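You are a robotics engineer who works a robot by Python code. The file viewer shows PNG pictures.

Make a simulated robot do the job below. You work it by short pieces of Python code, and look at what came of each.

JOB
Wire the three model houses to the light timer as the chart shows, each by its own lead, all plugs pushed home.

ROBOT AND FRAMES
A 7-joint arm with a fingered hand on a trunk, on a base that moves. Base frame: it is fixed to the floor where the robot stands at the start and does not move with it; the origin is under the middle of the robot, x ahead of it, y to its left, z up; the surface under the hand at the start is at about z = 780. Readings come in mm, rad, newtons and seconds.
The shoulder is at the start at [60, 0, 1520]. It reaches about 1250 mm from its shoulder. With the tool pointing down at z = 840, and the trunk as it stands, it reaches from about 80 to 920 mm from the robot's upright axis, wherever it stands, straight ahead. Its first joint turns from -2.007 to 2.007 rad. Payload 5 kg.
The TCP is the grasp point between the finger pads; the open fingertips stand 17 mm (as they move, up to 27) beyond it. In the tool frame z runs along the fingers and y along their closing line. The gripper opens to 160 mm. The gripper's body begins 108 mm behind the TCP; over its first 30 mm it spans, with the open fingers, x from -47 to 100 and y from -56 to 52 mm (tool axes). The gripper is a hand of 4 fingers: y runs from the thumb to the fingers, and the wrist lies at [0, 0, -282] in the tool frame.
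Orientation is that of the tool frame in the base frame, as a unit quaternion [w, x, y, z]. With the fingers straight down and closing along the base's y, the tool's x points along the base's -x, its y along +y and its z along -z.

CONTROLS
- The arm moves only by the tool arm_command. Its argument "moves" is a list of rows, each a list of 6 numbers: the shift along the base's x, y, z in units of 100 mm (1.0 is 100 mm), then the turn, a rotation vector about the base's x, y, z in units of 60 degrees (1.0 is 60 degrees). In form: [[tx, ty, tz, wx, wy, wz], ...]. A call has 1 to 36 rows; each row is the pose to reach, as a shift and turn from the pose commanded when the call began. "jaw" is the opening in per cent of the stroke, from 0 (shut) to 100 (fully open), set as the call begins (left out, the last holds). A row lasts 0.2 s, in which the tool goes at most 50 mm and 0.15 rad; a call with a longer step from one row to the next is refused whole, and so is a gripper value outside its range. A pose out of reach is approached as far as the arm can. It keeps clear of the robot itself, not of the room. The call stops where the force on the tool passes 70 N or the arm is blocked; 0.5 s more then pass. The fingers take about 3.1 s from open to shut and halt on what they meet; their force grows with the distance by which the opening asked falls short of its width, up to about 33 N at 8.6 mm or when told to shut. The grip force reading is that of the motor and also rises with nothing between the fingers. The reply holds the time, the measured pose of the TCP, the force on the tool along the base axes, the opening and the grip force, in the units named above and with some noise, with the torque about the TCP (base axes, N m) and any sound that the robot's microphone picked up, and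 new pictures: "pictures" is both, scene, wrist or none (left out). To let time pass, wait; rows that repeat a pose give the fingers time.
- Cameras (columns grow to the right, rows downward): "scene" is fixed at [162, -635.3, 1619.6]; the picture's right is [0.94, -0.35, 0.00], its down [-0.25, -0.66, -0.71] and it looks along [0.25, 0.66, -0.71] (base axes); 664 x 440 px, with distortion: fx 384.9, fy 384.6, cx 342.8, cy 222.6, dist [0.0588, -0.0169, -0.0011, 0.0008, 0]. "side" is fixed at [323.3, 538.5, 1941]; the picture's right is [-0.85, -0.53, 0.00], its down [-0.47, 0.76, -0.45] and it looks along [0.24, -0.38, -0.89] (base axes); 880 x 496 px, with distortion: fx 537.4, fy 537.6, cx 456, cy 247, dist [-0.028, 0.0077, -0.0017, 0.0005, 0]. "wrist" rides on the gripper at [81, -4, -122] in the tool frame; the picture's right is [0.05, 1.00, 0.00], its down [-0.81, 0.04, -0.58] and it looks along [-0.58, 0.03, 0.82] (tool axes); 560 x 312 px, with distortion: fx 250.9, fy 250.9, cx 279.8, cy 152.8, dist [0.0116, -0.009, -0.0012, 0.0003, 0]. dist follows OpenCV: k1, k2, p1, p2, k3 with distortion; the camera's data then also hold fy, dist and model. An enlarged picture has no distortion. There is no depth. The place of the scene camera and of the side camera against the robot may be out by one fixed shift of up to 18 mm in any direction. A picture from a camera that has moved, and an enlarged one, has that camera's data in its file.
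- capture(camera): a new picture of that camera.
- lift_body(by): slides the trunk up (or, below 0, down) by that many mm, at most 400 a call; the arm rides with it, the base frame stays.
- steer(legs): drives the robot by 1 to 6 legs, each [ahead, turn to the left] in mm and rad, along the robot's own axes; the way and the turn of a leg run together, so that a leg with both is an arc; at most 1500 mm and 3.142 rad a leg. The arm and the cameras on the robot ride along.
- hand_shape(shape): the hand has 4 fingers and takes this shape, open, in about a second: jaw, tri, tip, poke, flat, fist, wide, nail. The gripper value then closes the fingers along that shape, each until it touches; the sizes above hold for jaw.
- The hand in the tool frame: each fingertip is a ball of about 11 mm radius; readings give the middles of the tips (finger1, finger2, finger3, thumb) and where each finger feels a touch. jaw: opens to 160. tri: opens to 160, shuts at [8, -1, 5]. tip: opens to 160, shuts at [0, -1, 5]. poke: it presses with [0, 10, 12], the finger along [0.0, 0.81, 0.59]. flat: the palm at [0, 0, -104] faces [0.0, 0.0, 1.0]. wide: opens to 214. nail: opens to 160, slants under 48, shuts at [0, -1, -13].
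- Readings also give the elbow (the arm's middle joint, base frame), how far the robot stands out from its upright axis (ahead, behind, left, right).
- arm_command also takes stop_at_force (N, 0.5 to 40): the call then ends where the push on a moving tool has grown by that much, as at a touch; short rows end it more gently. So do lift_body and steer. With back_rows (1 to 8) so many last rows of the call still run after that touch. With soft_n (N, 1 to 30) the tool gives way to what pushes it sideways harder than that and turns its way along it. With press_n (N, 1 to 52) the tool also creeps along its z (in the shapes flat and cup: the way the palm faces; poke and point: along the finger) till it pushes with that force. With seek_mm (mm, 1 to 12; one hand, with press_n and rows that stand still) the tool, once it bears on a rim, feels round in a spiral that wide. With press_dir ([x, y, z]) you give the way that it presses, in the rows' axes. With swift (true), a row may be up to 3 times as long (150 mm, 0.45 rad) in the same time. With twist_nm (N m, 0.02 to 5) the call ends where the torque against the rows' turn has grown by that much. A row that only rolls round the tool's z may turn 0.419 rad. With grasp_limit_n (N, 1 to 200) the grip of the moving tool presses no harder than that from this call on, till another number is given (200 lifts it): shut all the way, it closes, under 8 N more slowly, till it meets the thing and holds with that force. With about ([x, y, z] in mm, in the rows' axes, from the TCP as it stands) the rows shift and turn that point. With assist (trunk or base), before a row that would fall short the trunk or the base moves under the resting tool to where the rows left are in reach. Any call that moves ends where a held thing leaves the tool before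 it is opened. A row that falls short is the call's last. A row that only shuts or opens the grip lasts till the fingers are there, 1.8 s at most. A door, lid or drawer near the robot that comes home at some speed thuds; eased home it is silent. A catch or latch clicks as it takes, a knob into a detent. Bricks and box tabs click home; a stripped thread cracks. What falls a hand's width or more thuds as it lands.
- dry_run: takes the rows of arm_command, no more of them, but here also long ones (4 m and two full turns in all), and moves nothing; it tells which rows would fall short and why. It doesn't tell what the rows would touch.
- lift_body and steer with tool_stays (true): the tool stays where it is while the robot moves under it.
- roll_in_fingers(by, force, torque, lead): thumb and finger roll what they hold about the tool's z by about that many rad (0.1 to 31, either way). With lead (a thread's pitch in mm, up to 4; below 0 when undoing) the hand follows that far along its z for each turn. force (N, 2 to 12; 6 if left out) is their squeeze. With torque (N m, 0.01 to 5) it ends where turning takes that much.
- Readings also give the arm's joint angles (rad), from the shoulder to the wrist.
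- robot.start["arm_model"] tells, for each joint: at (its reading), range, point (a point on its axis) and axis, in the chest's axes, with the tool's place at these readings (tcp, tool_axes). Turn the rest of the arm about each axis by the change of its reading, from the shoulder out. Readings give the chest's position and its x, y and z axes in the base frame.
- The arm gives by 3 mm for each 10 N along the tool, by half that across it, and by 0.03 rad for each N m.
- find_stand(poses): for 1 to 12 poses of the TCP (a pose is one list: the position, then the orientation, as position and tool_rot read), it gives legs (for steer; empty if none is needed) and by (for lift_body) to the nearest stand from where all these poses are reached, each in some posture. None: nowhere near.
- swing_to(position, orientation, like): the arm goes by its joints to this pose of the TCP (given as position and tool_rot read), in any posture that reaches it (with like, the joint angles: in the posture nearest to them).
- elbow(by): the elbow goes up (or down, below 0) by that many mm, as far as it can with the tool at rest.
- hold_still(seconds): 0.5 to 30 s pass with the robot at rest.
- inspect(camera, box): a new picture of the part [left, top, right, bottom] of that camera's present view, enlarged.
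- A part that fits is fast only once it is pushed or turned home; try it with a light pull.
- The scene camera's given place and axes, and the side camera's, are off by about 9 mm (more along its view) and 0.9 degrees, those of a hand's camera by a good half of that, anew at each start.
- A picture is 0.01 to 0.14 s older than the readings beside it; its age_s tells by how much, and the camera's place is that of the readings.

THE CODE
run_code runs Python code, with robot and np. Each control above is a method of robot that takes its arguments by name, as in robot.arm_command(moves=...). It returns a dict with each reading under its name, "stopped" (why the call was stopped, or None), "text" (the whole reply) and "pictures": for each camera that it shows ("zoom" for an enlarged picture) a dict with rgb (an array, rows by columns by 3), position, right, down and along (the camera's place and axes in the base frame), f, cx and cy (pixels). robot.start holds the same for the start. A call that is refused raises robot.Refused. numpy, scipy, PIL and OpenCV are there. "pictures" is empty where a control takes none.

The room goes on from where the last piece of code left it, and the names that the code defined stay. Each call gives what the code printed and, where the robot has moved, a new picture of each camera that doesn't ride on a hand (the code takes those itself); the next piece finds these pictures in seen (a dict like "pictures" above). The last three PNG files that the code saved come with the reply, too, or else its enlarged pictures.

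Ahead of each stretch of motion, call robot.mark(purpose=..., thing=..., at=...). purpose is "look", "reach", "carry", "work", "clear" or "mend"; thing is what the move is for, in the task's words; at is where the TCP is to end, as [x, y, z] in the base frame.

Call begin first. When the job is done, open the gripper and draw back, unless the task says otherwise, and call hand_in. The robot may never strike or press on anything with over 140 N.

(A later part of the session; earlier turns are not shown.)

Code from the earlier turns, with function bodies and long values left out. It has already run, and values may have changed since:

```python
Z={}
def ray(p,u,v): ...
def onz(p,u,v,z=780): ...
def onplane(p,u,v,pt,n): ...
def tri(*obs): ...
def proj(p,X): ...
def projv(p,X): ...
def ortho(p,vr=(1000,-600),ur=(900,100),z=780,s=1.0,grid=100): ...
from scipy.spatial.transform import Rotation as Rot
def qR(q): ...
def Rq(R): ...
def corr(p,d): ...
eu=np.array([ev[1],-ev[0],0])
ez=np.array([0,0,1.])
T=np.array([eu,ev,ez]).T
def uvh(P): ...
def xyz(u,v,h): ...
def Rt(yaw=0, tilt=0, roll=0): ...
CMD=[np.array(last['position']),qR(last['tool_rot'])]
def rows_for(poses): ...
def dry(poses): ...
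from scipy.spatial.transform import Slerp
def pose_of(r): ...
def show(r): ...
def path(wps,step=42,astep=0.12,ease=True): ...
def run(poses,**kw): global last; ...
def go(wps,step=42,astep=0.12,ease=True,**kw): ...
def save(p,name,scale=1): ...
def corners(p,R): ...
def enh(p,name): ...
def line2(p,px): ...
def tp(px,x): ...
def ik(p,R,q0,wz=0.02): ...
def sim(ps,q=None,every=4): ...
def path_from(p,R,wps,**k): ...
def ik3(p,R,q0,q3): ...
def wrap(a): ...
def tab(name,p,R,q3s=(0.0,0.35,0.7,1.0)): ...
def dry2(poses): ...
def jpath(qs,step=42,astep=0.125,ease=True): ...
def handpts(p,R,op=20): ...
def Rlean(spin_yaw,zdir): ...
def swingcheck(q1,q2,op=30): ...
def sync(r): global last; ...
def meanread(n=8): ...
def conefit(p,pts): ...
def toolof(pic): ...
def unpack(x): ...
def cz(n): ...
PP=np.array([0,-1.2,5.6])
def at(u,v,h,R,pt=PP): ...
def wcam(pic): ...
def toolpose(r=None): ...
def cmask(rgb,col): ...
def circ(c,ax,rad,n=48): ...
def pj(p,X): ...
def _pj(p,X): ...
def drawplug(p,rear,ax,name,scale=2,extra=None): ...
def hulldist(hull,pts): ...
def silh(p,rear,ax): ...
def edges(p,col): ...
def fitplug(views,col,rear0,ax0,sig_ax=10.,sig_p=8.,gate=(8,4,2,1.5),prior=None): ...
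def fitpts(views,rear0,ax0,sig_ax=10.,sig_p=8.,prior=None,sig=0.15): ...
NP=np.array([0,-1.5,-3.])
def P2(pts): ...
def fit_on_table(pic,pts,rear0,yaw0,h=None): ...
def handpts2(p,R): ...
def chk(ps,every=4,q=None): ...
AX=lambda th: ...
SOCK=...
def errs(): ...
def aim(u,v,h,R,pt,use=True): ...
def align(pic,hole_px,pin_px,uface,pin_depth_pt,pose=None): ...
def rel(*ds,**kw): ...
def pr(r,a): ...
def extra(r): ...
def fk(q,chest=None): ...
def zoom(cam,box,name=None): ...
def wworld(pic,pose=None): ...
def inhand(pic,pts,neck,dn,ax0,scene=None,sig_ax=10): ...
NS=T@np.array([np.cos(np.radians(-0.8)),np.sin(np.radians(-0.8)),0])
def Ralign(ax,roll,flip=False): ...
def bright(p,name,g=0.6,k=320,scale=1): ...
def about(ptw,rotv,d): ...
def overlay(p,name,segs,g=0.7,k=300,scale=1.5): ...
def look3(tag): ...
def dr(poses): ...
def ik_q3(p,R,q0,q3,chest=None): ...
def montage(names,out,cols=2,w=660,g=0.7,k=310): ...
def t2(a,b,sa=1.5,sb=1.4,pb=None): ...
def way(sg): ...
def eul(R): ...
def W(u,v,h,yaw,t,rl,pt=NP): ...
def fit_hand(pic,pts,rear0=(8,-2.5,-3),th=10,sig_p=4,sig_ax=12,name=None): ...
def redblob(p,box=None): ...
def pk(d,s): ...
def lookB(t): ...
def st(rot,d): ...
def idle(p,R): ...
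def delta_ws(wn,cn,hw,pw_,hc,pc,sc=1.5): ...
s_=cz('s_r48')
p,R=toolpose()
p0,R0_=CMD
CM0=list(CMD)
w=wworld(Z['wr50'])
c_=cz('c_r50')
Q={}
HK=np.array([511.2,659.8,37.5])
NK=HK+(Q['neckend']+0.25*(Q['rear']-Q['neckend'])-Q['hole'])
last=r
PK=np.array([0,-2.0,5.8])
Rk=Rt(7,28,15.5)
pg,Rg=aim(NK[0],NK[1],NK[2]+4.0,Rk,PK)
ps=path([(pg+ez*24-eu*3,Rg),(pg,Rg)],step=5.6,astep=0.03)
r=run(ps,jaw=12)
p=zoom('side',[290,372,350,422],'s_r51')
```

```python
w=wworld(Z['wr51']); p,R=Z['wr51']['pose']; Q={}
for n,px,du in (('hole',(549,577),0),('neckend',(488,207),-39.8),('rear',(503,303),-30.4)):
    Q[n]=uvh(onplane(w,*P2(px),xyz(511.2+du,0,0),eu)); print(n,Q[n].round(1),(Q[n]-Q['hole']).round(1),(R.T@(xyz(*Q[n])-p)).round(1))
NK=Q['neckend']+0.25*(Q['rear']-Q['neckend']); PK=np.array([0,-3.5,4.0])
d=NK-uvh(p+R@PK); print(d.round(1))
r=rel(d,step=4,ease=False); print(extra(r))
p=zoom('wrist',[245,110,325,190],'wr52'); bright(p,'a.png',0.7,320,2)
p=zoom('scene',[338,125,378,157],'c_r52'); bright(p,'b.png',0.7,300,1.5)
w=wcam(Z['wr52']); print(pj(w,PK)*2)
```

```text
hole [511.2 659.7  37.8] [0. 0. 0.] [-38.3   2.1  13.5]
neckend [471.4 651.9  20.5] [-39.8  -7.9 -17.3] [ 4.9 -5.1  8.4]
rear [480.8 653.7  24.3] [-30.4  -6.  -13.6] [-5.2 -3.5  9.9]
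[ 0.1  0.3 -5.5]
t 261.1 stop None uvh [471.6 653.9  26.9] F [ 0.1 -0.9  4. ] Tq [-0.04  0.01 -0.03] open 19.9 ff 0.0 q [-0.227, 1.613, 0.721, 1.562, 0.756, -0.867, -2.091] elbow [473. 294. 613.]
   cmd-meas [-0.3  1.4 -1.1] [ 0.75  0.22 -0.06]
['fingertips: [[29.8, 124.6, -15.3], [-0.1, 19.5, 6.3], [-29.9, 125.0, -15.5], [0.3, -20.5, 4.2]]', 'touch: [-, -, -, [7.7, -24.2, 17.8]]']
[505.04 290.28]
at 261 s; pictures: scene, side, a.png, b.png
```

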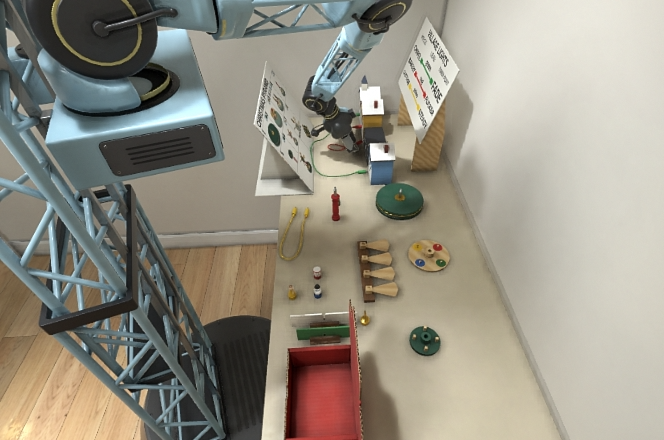

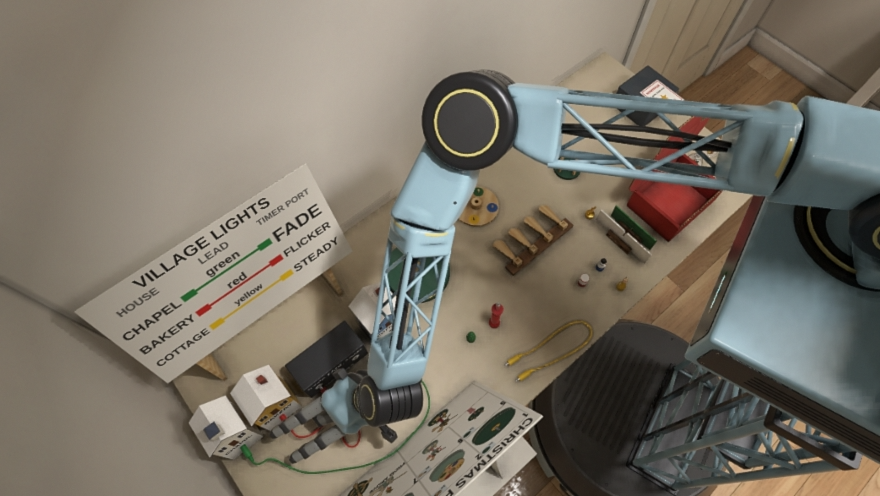

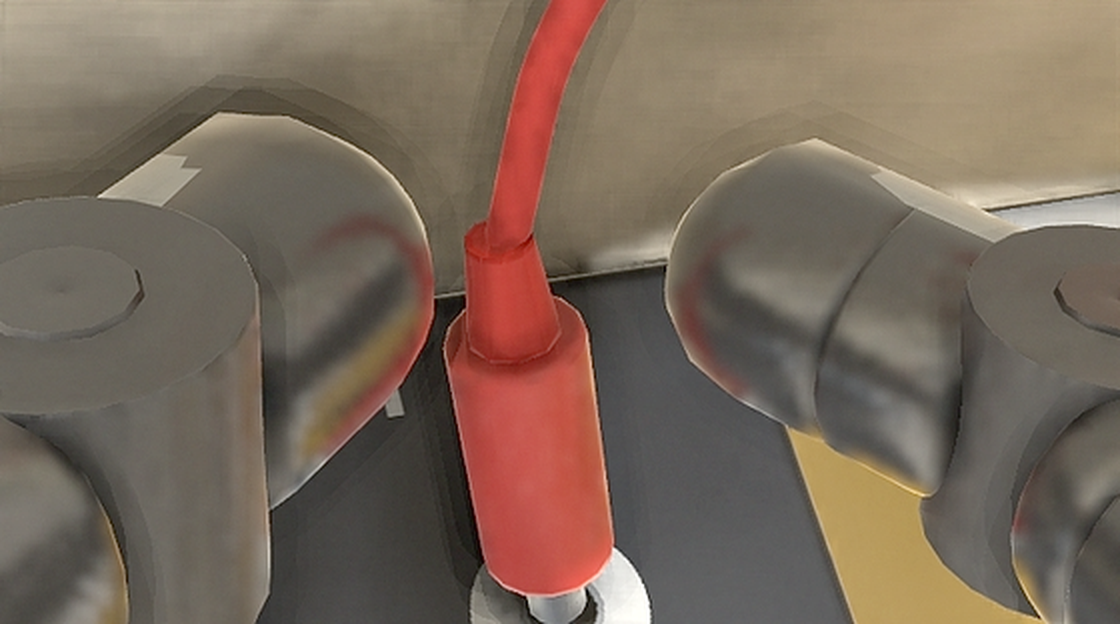

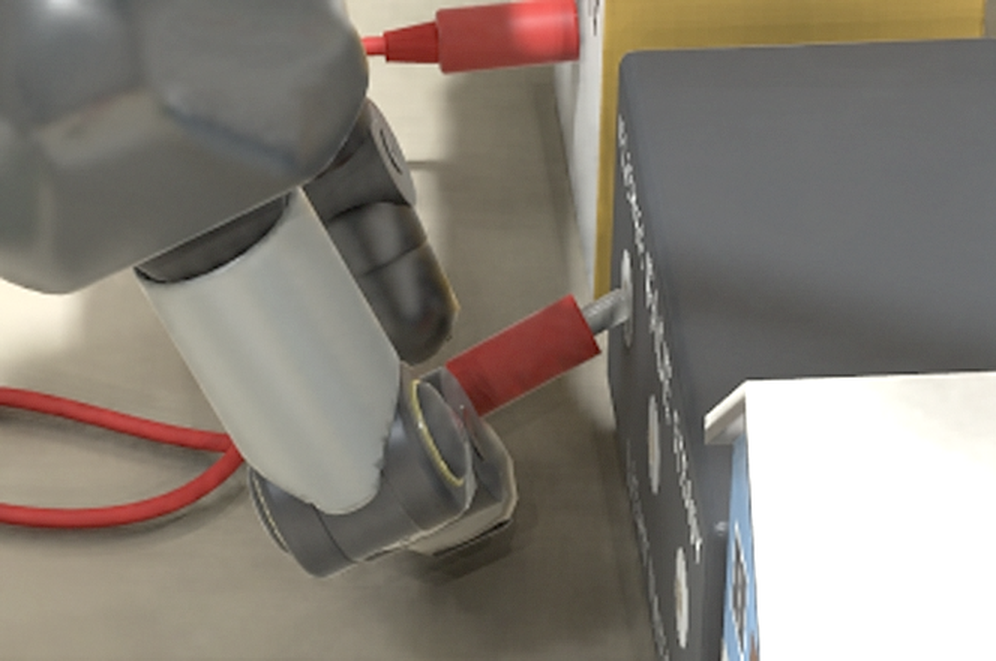

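```python
r=run([tuple(CMD)]*5,jaw=0,grasp_limit_n=8); print(extra(r))
p=zoom('wrist',[245,110,325,190],'wr53'); bright(p,'a.png',0.7,320,2)
p=zoom('scene',[338,125,378,157],'c_r53'); bright(p,'b.png',0.7,300,1.5)
```

```text
t 263.0 stop None uvh [471.6 656.4  24.2] F [-0.2  0.3  1.5] Tq [-0.06  0.01  0.02] open 2.2 ff 3.7 q [-0.227, 1.614, 0.721, 1.56, 0.754, -0.866, -2.089] elbow [468. 296. 614.]
   cmd-meas [-0.3 -1.   1.6] [ 0.67  0.11 -0.22]
['mean force: [-0.3, -0.47, 2.49]', 'fingertips: [[29.4, 107.9, -1.7], [0.0, 12.2, 7.2], [-30.2, 108.7, -2.8], [0.5, -14.2, 3.8]]', 'touch: [-, [-3.5, 4.1, 7.4], -, [0.9, -6.8, 8.6]]']
at 263 s; pictures: scene, side, a.png, b.png
```

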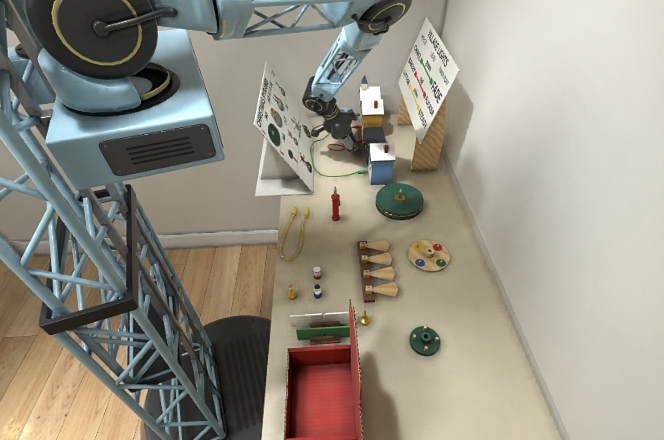

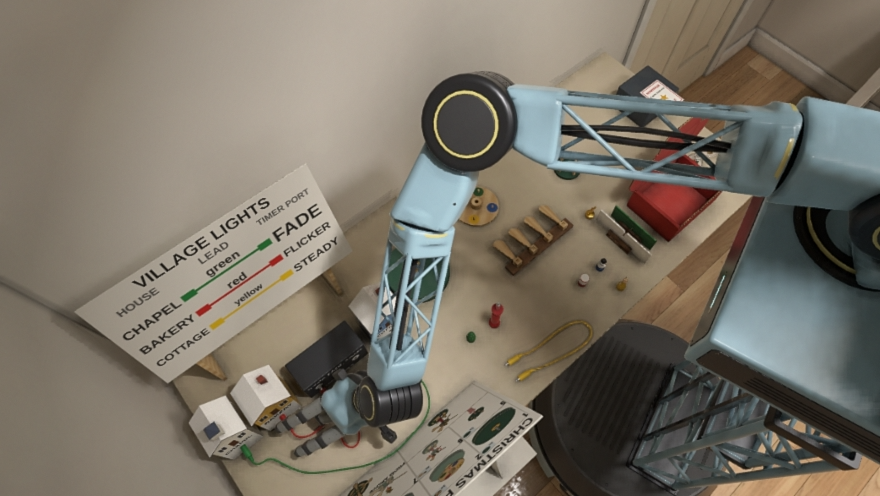

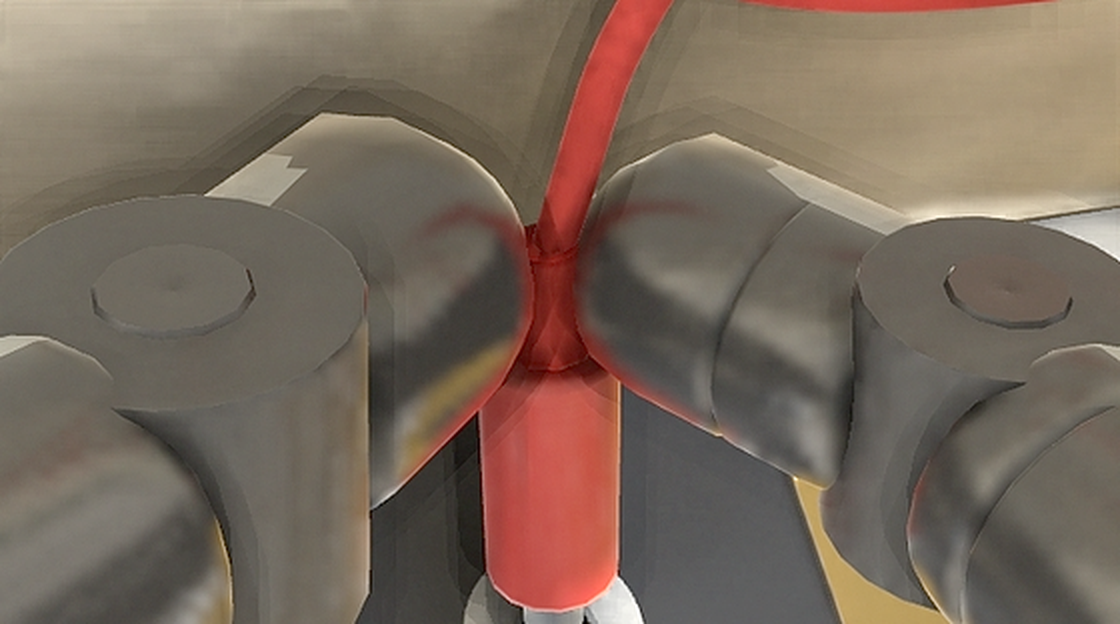

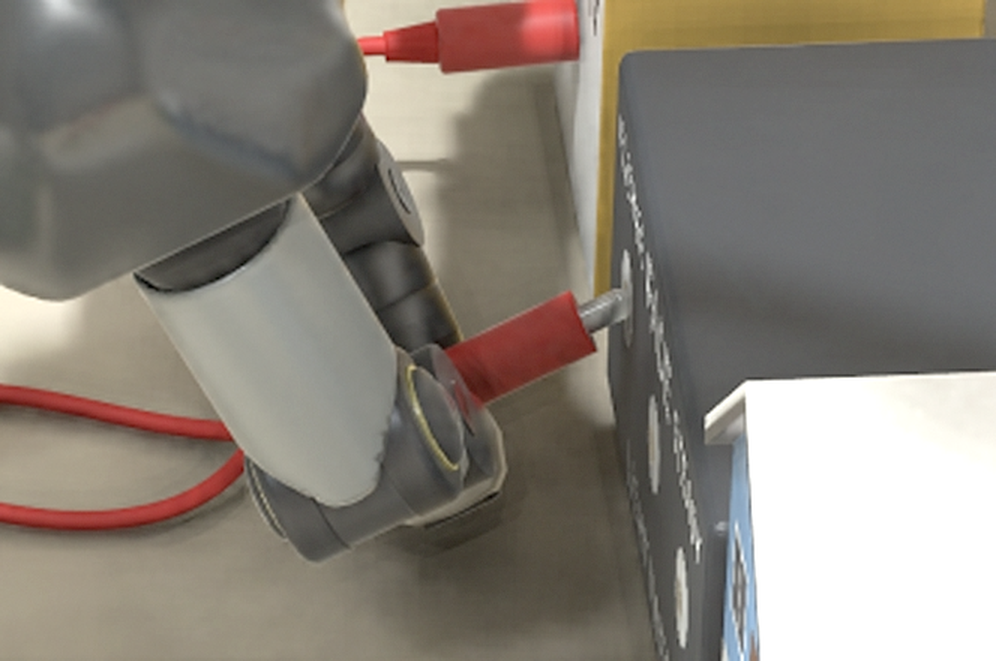

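```python
PKc=np.array([0,-1,6.5]); p0,R0_=CMD; pw=p0+R0_@PKc
R1=(Rt(7,13,17)@Rt(7,28,15.5).T)@R0_
sl=Slerp([0,1],Rot.from_matrix([R0_,R1]))
def pk(d,s): Rs_=sl(s).as_matrix(); return (pw+T@np.array(d,float)-Rs_@PKc,Rs_)
robot.mark(purpose='work',thing='red plug in FLICKER',at=list(pk((7,3,16),1)[0]))
ps=[pk((0.6,0.2,1.2),0.03),pk((0.3,0.9,4.7),.25),pk((-0.2,1.7,8.5),.5),pk((-0.3,2.5,12.2),.75),pk((0.1,3.2,15.8),1),pk((1.2,3.2,15.8),1),pk((2.4,3.2,15.8),1)]
r=run(ps,grasp_limit_n=10); print(extra(r))
def lookK(t):
    p=zoom('wrist',[240,125,330,205],'wr'+t); bright(p,'a.png',0.7,320,2)
    p=zoom('scene',[338,125,378,157],'c_r'+t); bright(p,'b.png',0.7,300,1.5)
    p=zoom('side',[290,372,350,422],'s_r'+t); bright(p,'c.png',0.7,300,1.3)
lookK('54')
```

```text
t 264.8 stop None uvh [472.  656.4  40.3] F [-5.3 -1.8 -0.6] Tq [-0.    0.07 -0.06] open 2.4 ff 9.7 q [-0.162, 1.545, 0.724, 1.531, 1.098, -0.572, -2.405] elbow [493. 267. 644.]
   cmd-meas [3.3 2.  1.8] [ 0.96 -0.08  0.09]
['fingertips: [[30.5, 94.8, 4.0], [0.6, 11.8, 6.0], [-30.2, 95.0, 3.8], [0.5, -14.2, 3.8]]', 'touch: [-, [-0.9, 2.5, 5.8], -, [-5.3, -4.3, 5.5]]']
at 265 s; pictures: scene, side, a.png, b.png, c.png
```

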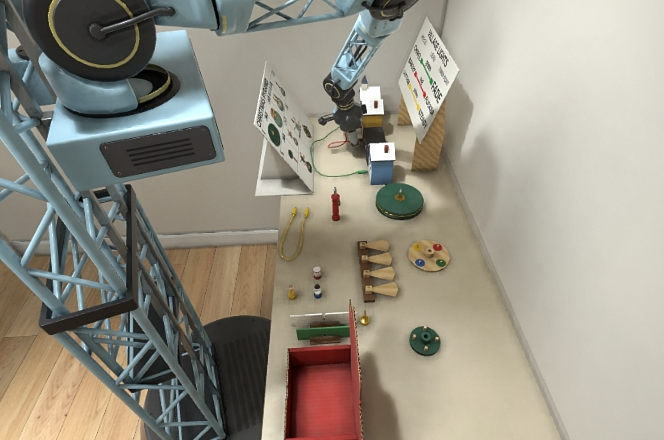

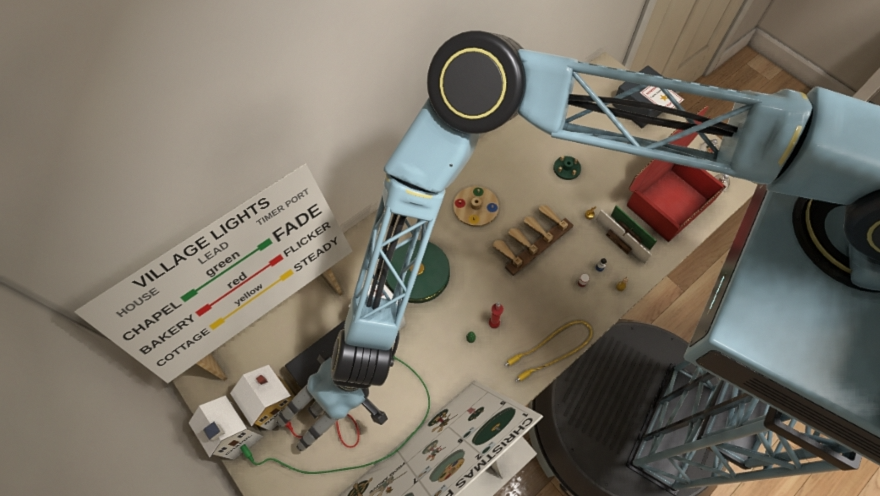

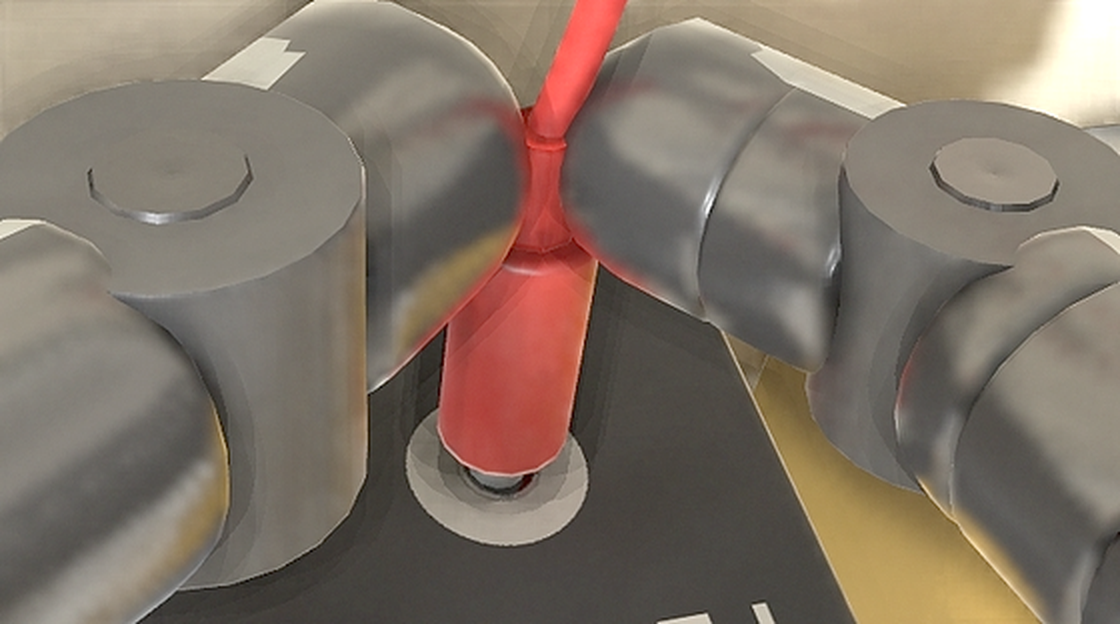

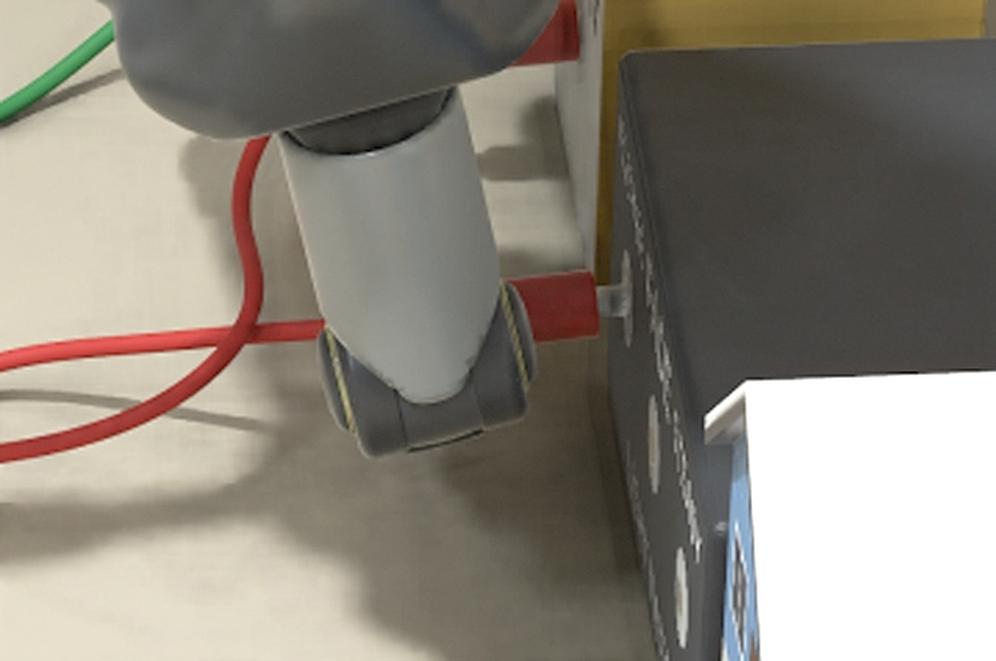

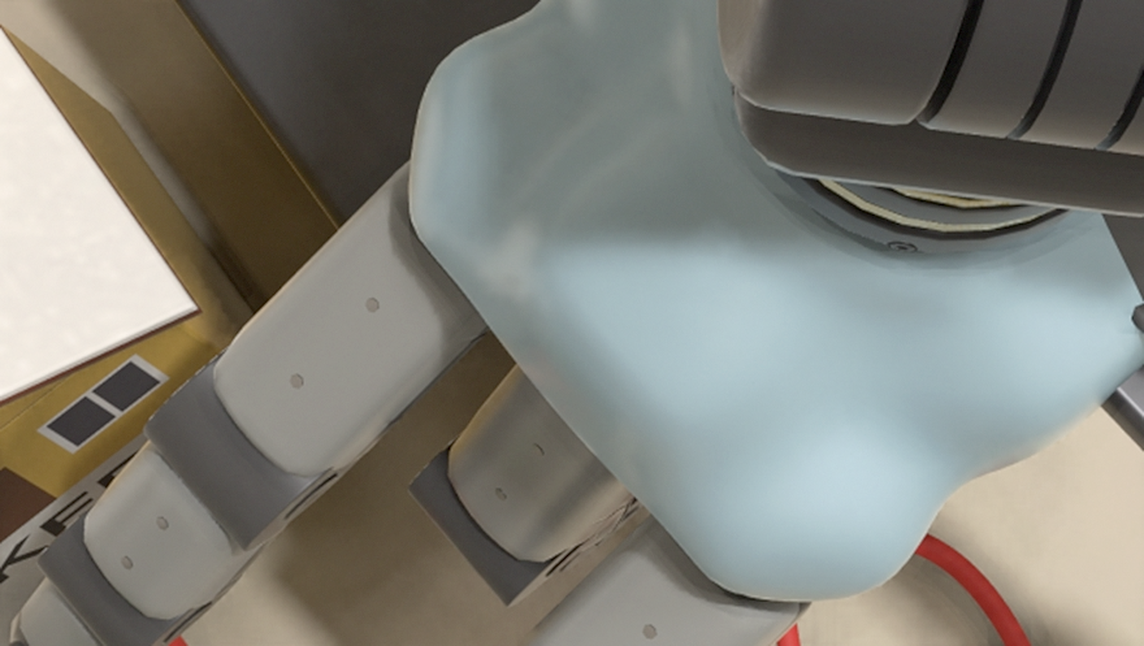

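```python
import inspect as _i
print(CMD, NS, NP, PP, SOCK)
lookK('r55')
```

```text
[array([649.46, 487.44, 820.54]), array([[-0.95,  0.17,  0.27],
       [ 0.24,  0.94,  0.25],
       [-0.21,  0.3 , -0.93]])] [ 0.95 -0.31  0.  ] [ 0.  -1.5 -3. ] [ 0.  -1.2  5.6] {'cottage': (509.4, 476.5, 33), 'steady': (511.0, 569.4, 33), 'fade': (511.5, 616.0, 33), 'flicker': (512.1, 662.7, 33), 'bakery': (513.5, 754.4, 33), 'chapel': (514.6, 846, 33)}
at 265 s; pictures: a.png, b.png, c.png
```

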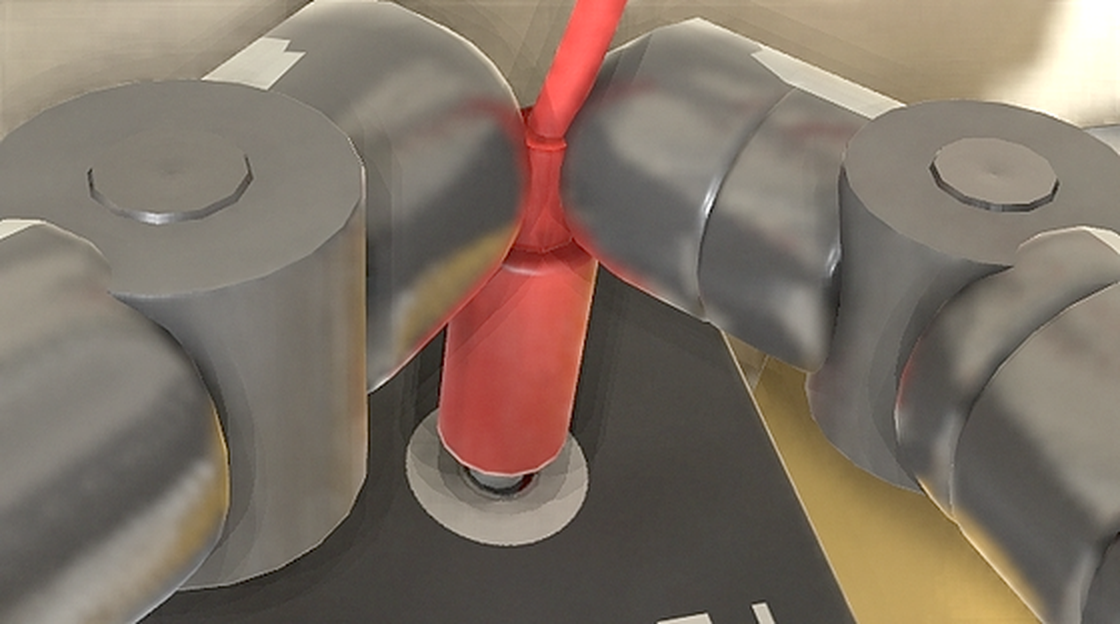

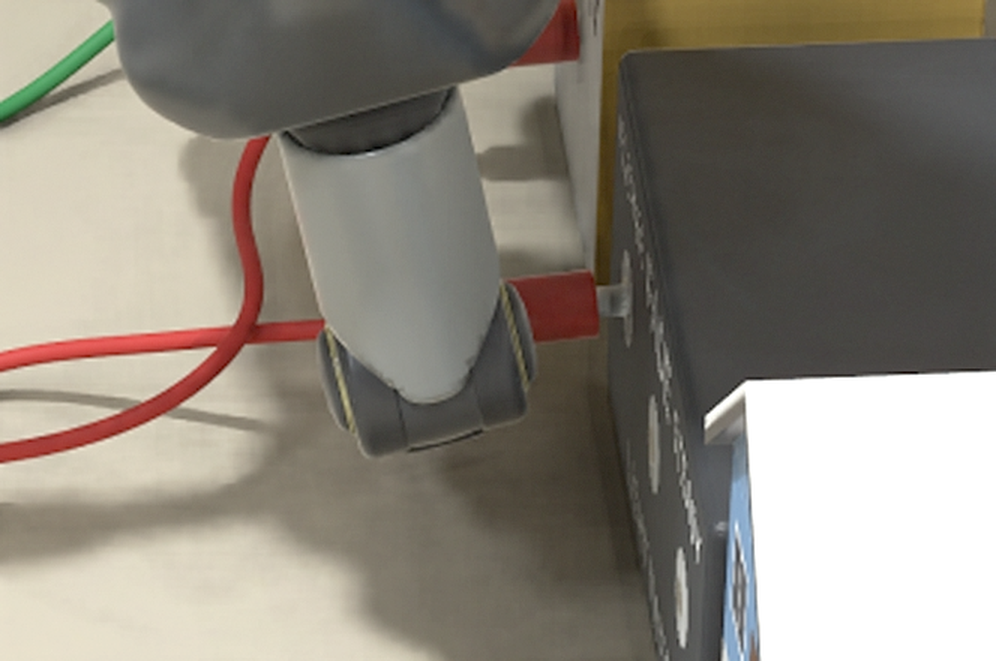

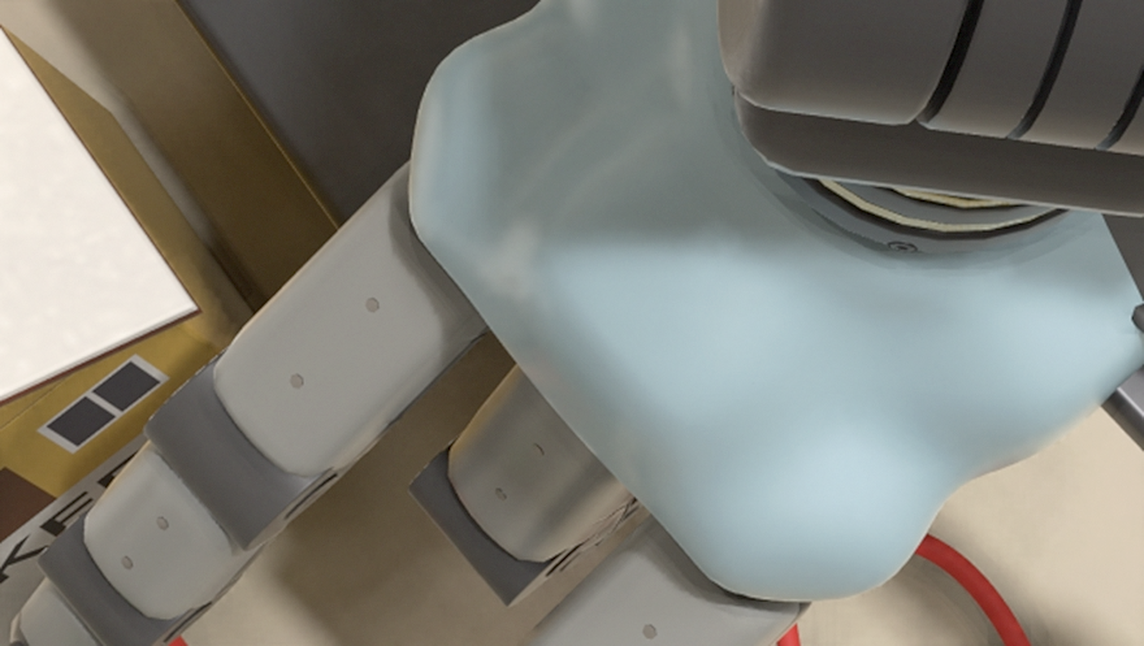

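```python
tgt=CMD[0]+NS*11+np.array([0,0,0.8])
robot.mark(purpose='work',thing='red lead plug into FLICKER socket',at=[float(x) for x in tgt])
r=go([(tgt,CMD[1])],step=2.2,ease=False,grasp_limit_n=16)
print(r['text'])
lookK('r56')
```

```text
t 266.1 stop None uvh [478.1 656.1  41.3] F [-15.7  -3.4   0.5] Tq [-0.01  0.09 -0.1 ] open 1.7 ff 15.9 q [-0.159, 1.541, 0.717, 1.52, 1.124, -0.553, -2.429] elbow [492. 264. 645.]
   cmd-meas [8.2 2.2 1.6] [ 0.56 -0.61 -0.03]
time: 266.1
position: [651.4, 484.4, 819.7]
tool_rot: [0.12, 0.105, 0.978, 0.136]
wrist_force: [-16.0, 1.4, 0.5]
torque: [0.02, 0.09, -0.1]
opening: 1.7
finger_force: 15.9
shape: tip
fingertips: [[30.5, 94.8, 4.0], [0.6, 11.8, 6.0], [-30.2, 95.0, 3.8], [0.1, -13.4, 4.0]]
touch: [-, [-0.7, 3.0, 5.5], -, [-5.5, -5.3, 5.5]]
joint angles: [-0.159, 1.541, 0.717, 1.52, 1.124, -0.553, -2.429]
elbow: [547.9, 106.3, 1423.5]
joints allow a turn about the tool's z of: [2.094, -4.189]
trunk travel left (down, up): [-799.0, 191.0]
robot x, y, heading: [3.3, -1.6, -0.001]
stands out: [712.0, 310.0, 598.0, 350.0]
chest position: [-0.7, 0.9, 1443.2]
chest axes: [[1.0, 0.0004, 0.0007], [-0.0004, 1.0, -0.0004], [-0.0007, 0.0004, 1.0]]
heard: snap
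at 266 s; pictures: scene, side, a.png, b.png, c.png
```

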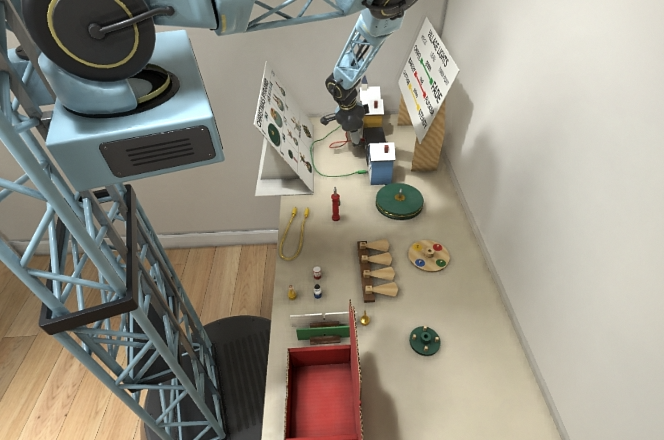

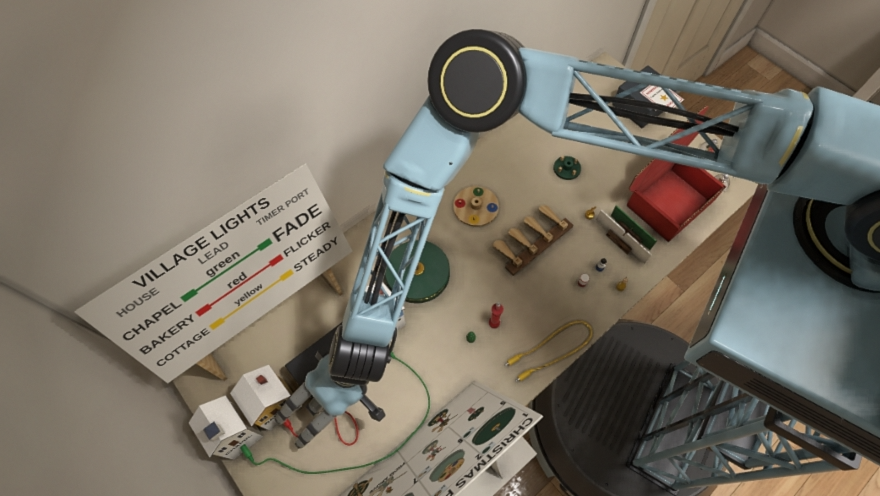

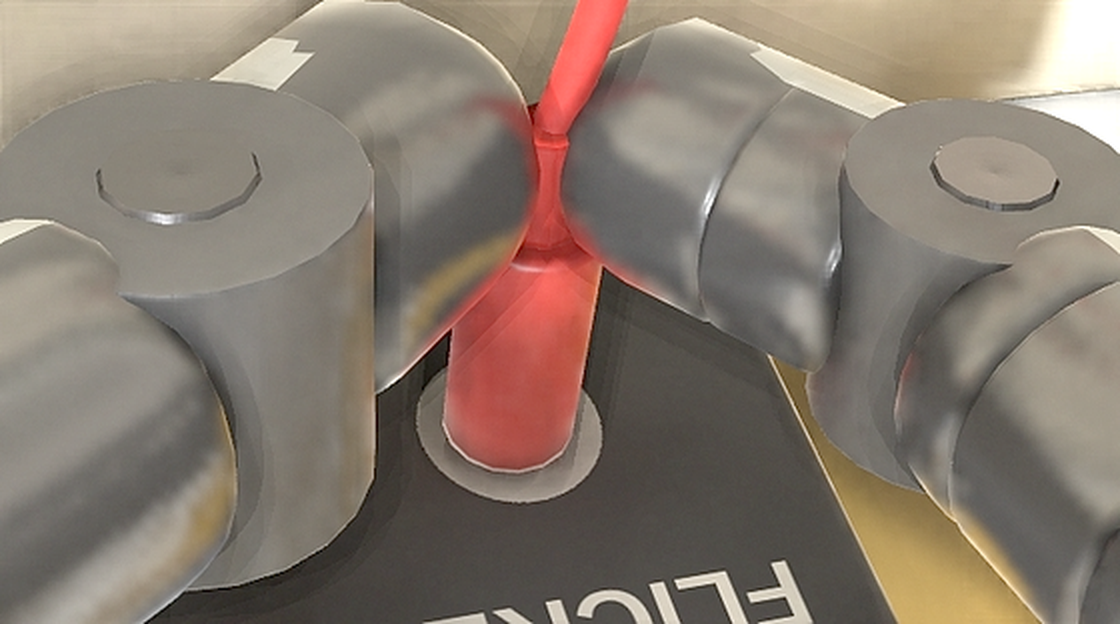

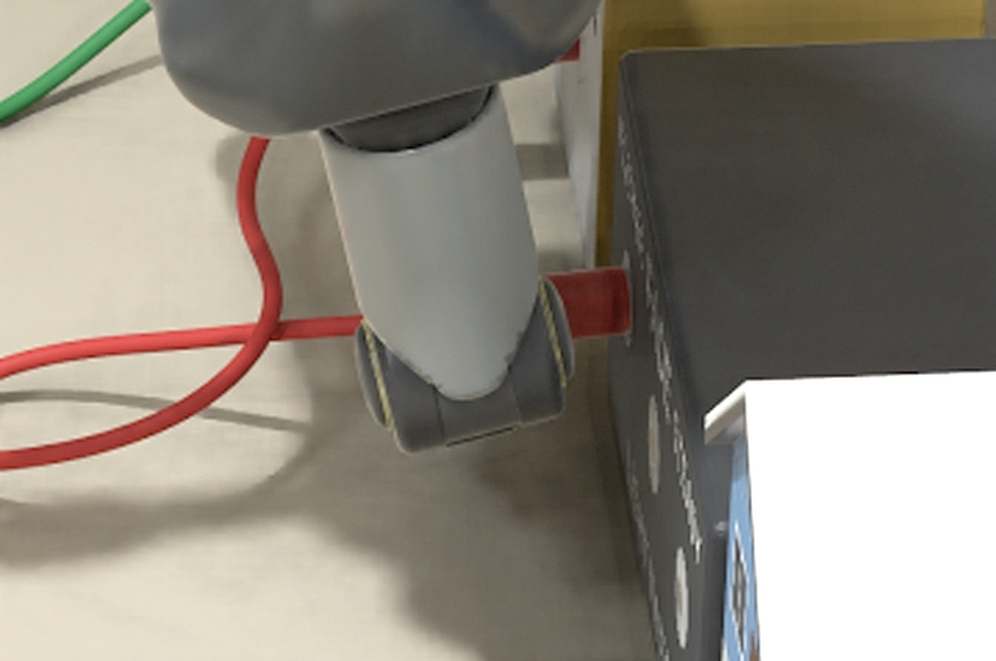

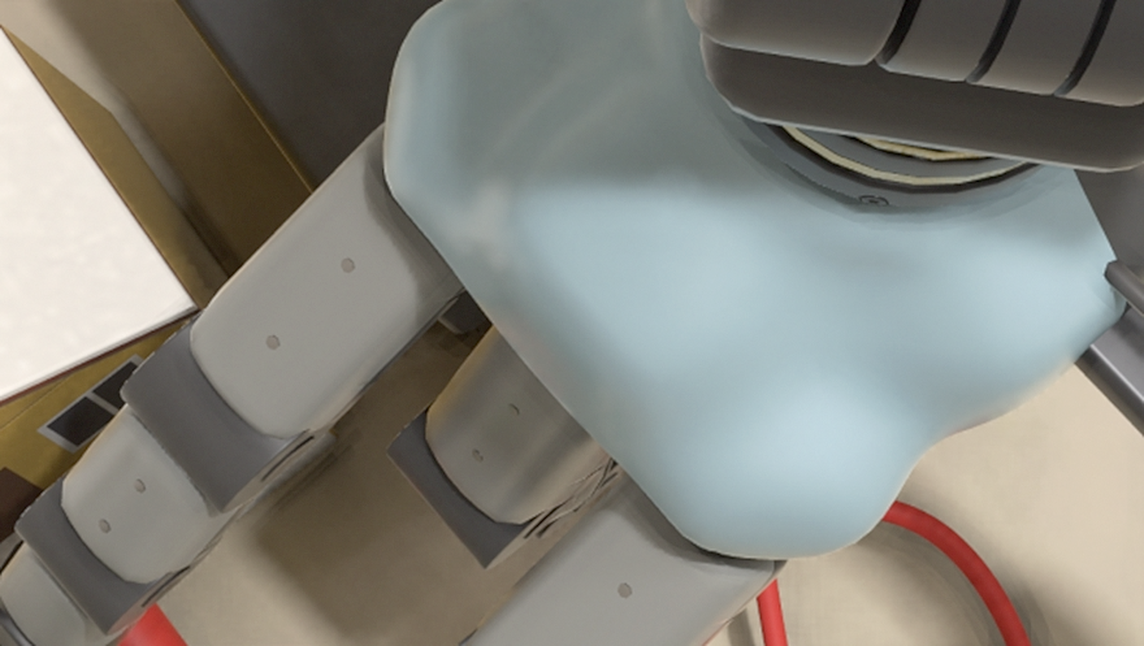

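```python
p,R=pose_of(last)
tgt=p-NS*4.0+T@np.array([0,0.4,0.8])
robot.mark(purpose='work',thing='light pull on red plug in FLICKER',at=[float(x) for x in tgt])
r=go([(tgt,CMD[1])],step=4,ease=False)
print(r['text'])
lookK('r57')
```

```text
t 267.4 stop None uvh [476.7 654.5  40.3] F [3.4 0.8 0.9] Tq [ 0.01 -0.03 -0.02] open 0.9 ff 16.6 q [-0.162, 1.539, 0.717, 1.532, 1.093, -0.567, -2.396] elbow [490. 265. 648.]
   cmd-meas [-2.6  2.   1.8] [0.93 0.01 0.35]
time: 267.4
position: [649.6, 483.3, 818.7]
tool_rot: [0.126, 0.107, 0.977, 0.133]
wrist_force: [3.5, -0.2, 0.9]
torque: [0.0, -0.03, -0.02]
opening: 0.9
finger_force: 16.6
shape: tip
fingertips: [[30.0, 94.2, 3.9], [0.6, 11.8, 6.0], [-29.6, 94.2, 3.4], [0.1, -13.4, 4.0]]
touch: [-, [-1.0, 4.0, 6.3], -, [-1.6, -3.3, 4.6]]
joint angles: [-0.162, 1.539, 0.717, 1.532, 1.093, -0.567, -2.396]
elbow: [547.0, 107.5, 1426.5]
joints allow a turn about the tool's z of: [2.094, -4.189]
trunk travel left (down, up): [-799.0, 191.0]
robot x, y, heading: [3.5, -1.6, -0.001]
stands out: [710.0, 310.0, 597.0, 350.0]
chest position: [1.0, 0.8, 1443.4]
chest axes: [[1.0, -0.0007, -0.0002], [0.0007, 1.0, -0.0001], [0.0002, 0.0001, 1.0]]
at 267 s; pictures: scene, side, a.png, b.png, c.png
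```

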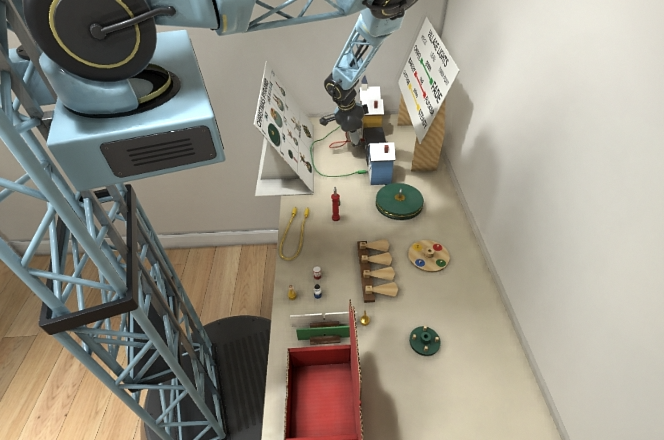

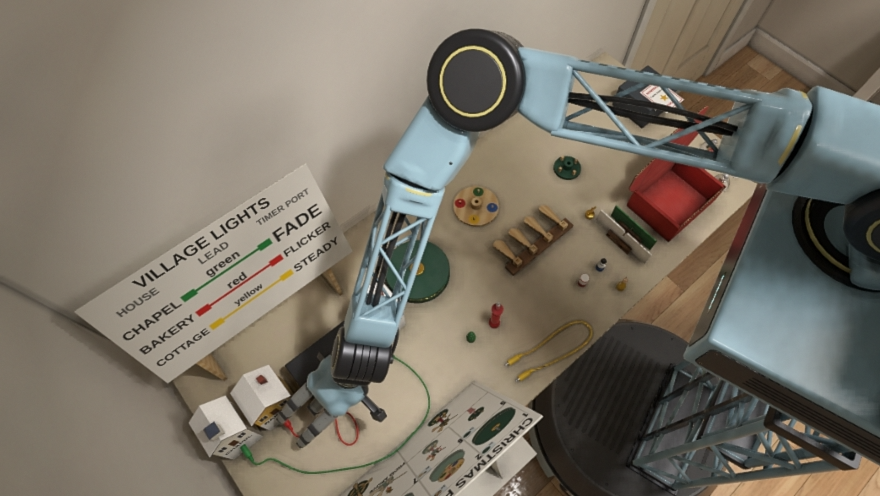

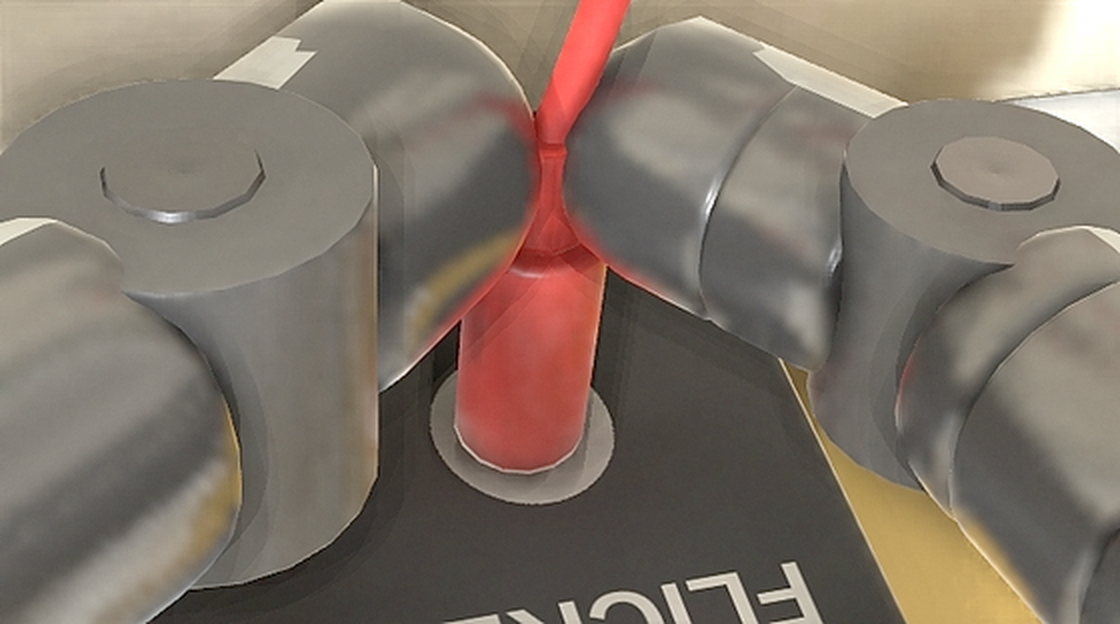

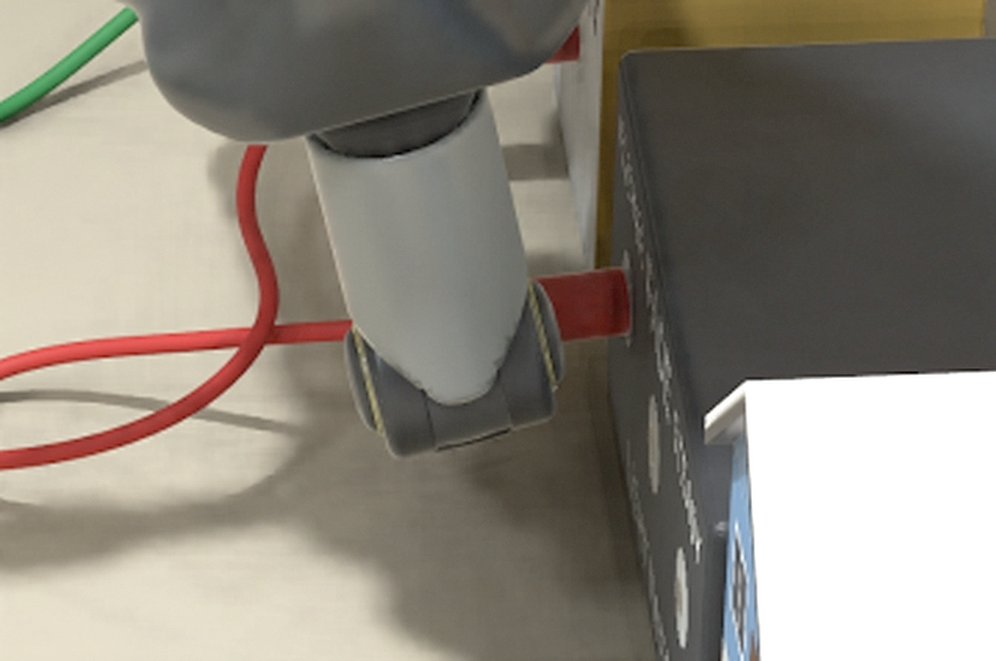

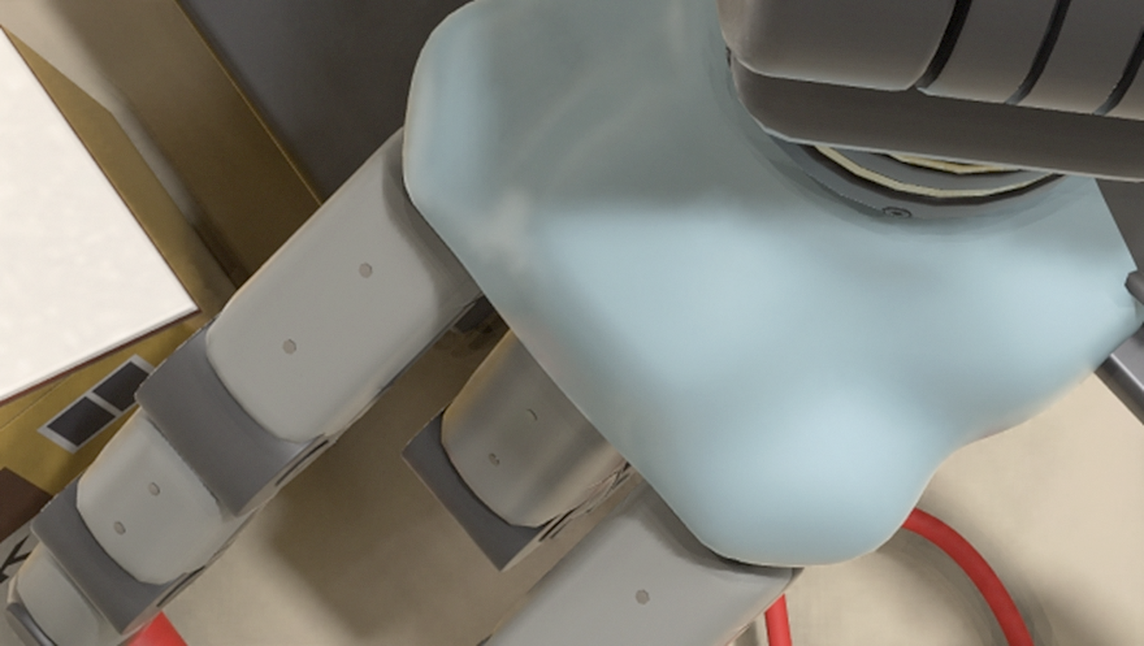

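```python
print(list(Z.keys()))
p=zoom('scene',[340,152,385,186],'c_g60'); bright(p,'a.png',0.7,300,1.5)
```

```text
['s_timer', 's_houses', 'c_h', 's_leads', 's_y', 's_g', 's_yp', 'c_stand', 'c_hand', 's_floor', 'c_floor', 's_mid', 'c_mid', 'w_mid', 'c_mid2', 's_mid2', 's_tips', 'c_tips', 'w1', 'c_hand1', 'w1z', 'w2', 'w3', 'w4', 'c_st2', 's_st2', 'c_st3', 'w5', 'c_st4', 'c_hand2', 's_wall', 'c_wall', 'c_wall2', 'wg1', 'wg1z', 'wg1t', 'ww3', 'wg2t', 's_g2', 'wg3t', 'wg4t', 'wn1', 'c_n1', 's_n1', 'wn2', 'wn3', 'wn4', 'wn5', 'wn6', 'wn7', 's_g3', 'c_g3', 'wn8', 'wn9', 'c_b', 's_b', 'wf0', 'wf1', 's_y6', 'wf2', 'c_pin', 'wf3', 's_h', 'c_h3', 'wf4', 'c_pin2', 's_pin2', 'wf5', 'wf6', 'wf7', 's_pin3', 'wf8', 'wf9', 'wf10', 'wf11', 'wj1', 'c_j1', 'wj2', 'c_j2', 'wj3', 'wj4', 'wj5', 'wj6', 'c_st5', 'wc1', 'c_c1', 's_c1', 'c_c2', 's_c2', 'wc2', 'c_c3', 's_c3', 'c_st6', 'c_c4', 's_c4', 'c_c5', 's_c5', 'wc3', 'cA', 'sA', 'wA', 'cB', 'sB', 'wB', 'cC', 'sC', 'wC', 'cD', 'sD', 'wD', 'cE', 'sE', 'wE', 'cF', 'sF', 'wF', 'cG', 'sG', 'wG', 'cH', 'sH', 'wH', 'c_r', 's_r', 's_r2', 'c_r2', 's_ch', 'c_ch', 'wr1', 'c_r3', 'wr2', 's_r4', 'wr3', 's_r5', 'wr4', 'wr5', 'c_r6', 's_r6', 'c_hp', 's_hp', 'wr6', 'c_r7', 'c_r8', 'c_r9', 's_r9', 'wr7', 'c_r10', 'c_r11', 'wr8', 'wr9', 'wr10', 'c_r12', 'wr11', 'wr12', 'c_r13', 'wr13', 'wr14', 'c_r14', 'wr15', 'wr16', 'c_r15', 'c_r16', 's_r16', 'wr17', 'wr18', 'c_r18', 'c_r19', 'wr20', 'c_r20', 's_r20', 'wr21', 'c_r21', 's_r21', 'c_r22', 's_r22', 'c_r23', 's_r23', 's_r24', 'wr25', 'c_r25', 'wr26', 'c_r26', 'wr27', 'c_r27', 's_r27', 'wr28', 'c_r28', 's_r28', 'wr29', 'c_r29', 's_r29', 'wr30', 'c_r30', 's_r30', 'wr31', 'c_r31', 's_r31', 'wr32', 'c_r32', 's_r32', 'wr33', 'c_r33', 's_r33', 'wr34', 'c_r34', 's_r34', 'wr35', 'c_r35', 's_r35', 'c_r36', 'c_r37', 's_r37',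 'c_r38', 'wr39', 'c_r39', 'wr40', 'c_r40', 's_r40', 'wr41', 'wr42', 'wr43', 'wr44', 'wr45', 'c_r45', 's_r45', 'wr46', 'c_r46', 'wr47', 'c_r47', 'wr48', 'c_r48', 's_r48', 'wr49', 'c_r49', 'wr50', 'c_r50', 'wr51', 'c_r51', 's_r51', 'wr52', 'c_r52', 'wr53', 'c_r53', 'wr54', 'c_r54', 's_r54', 'wrr55', 'c_rr55', 's_rr55', 'wrr56', 'c_rr56', 's_rr56', 'wrr57', 'c_rr57', 's_rr57']
at 267 s; pictures: a.png
```

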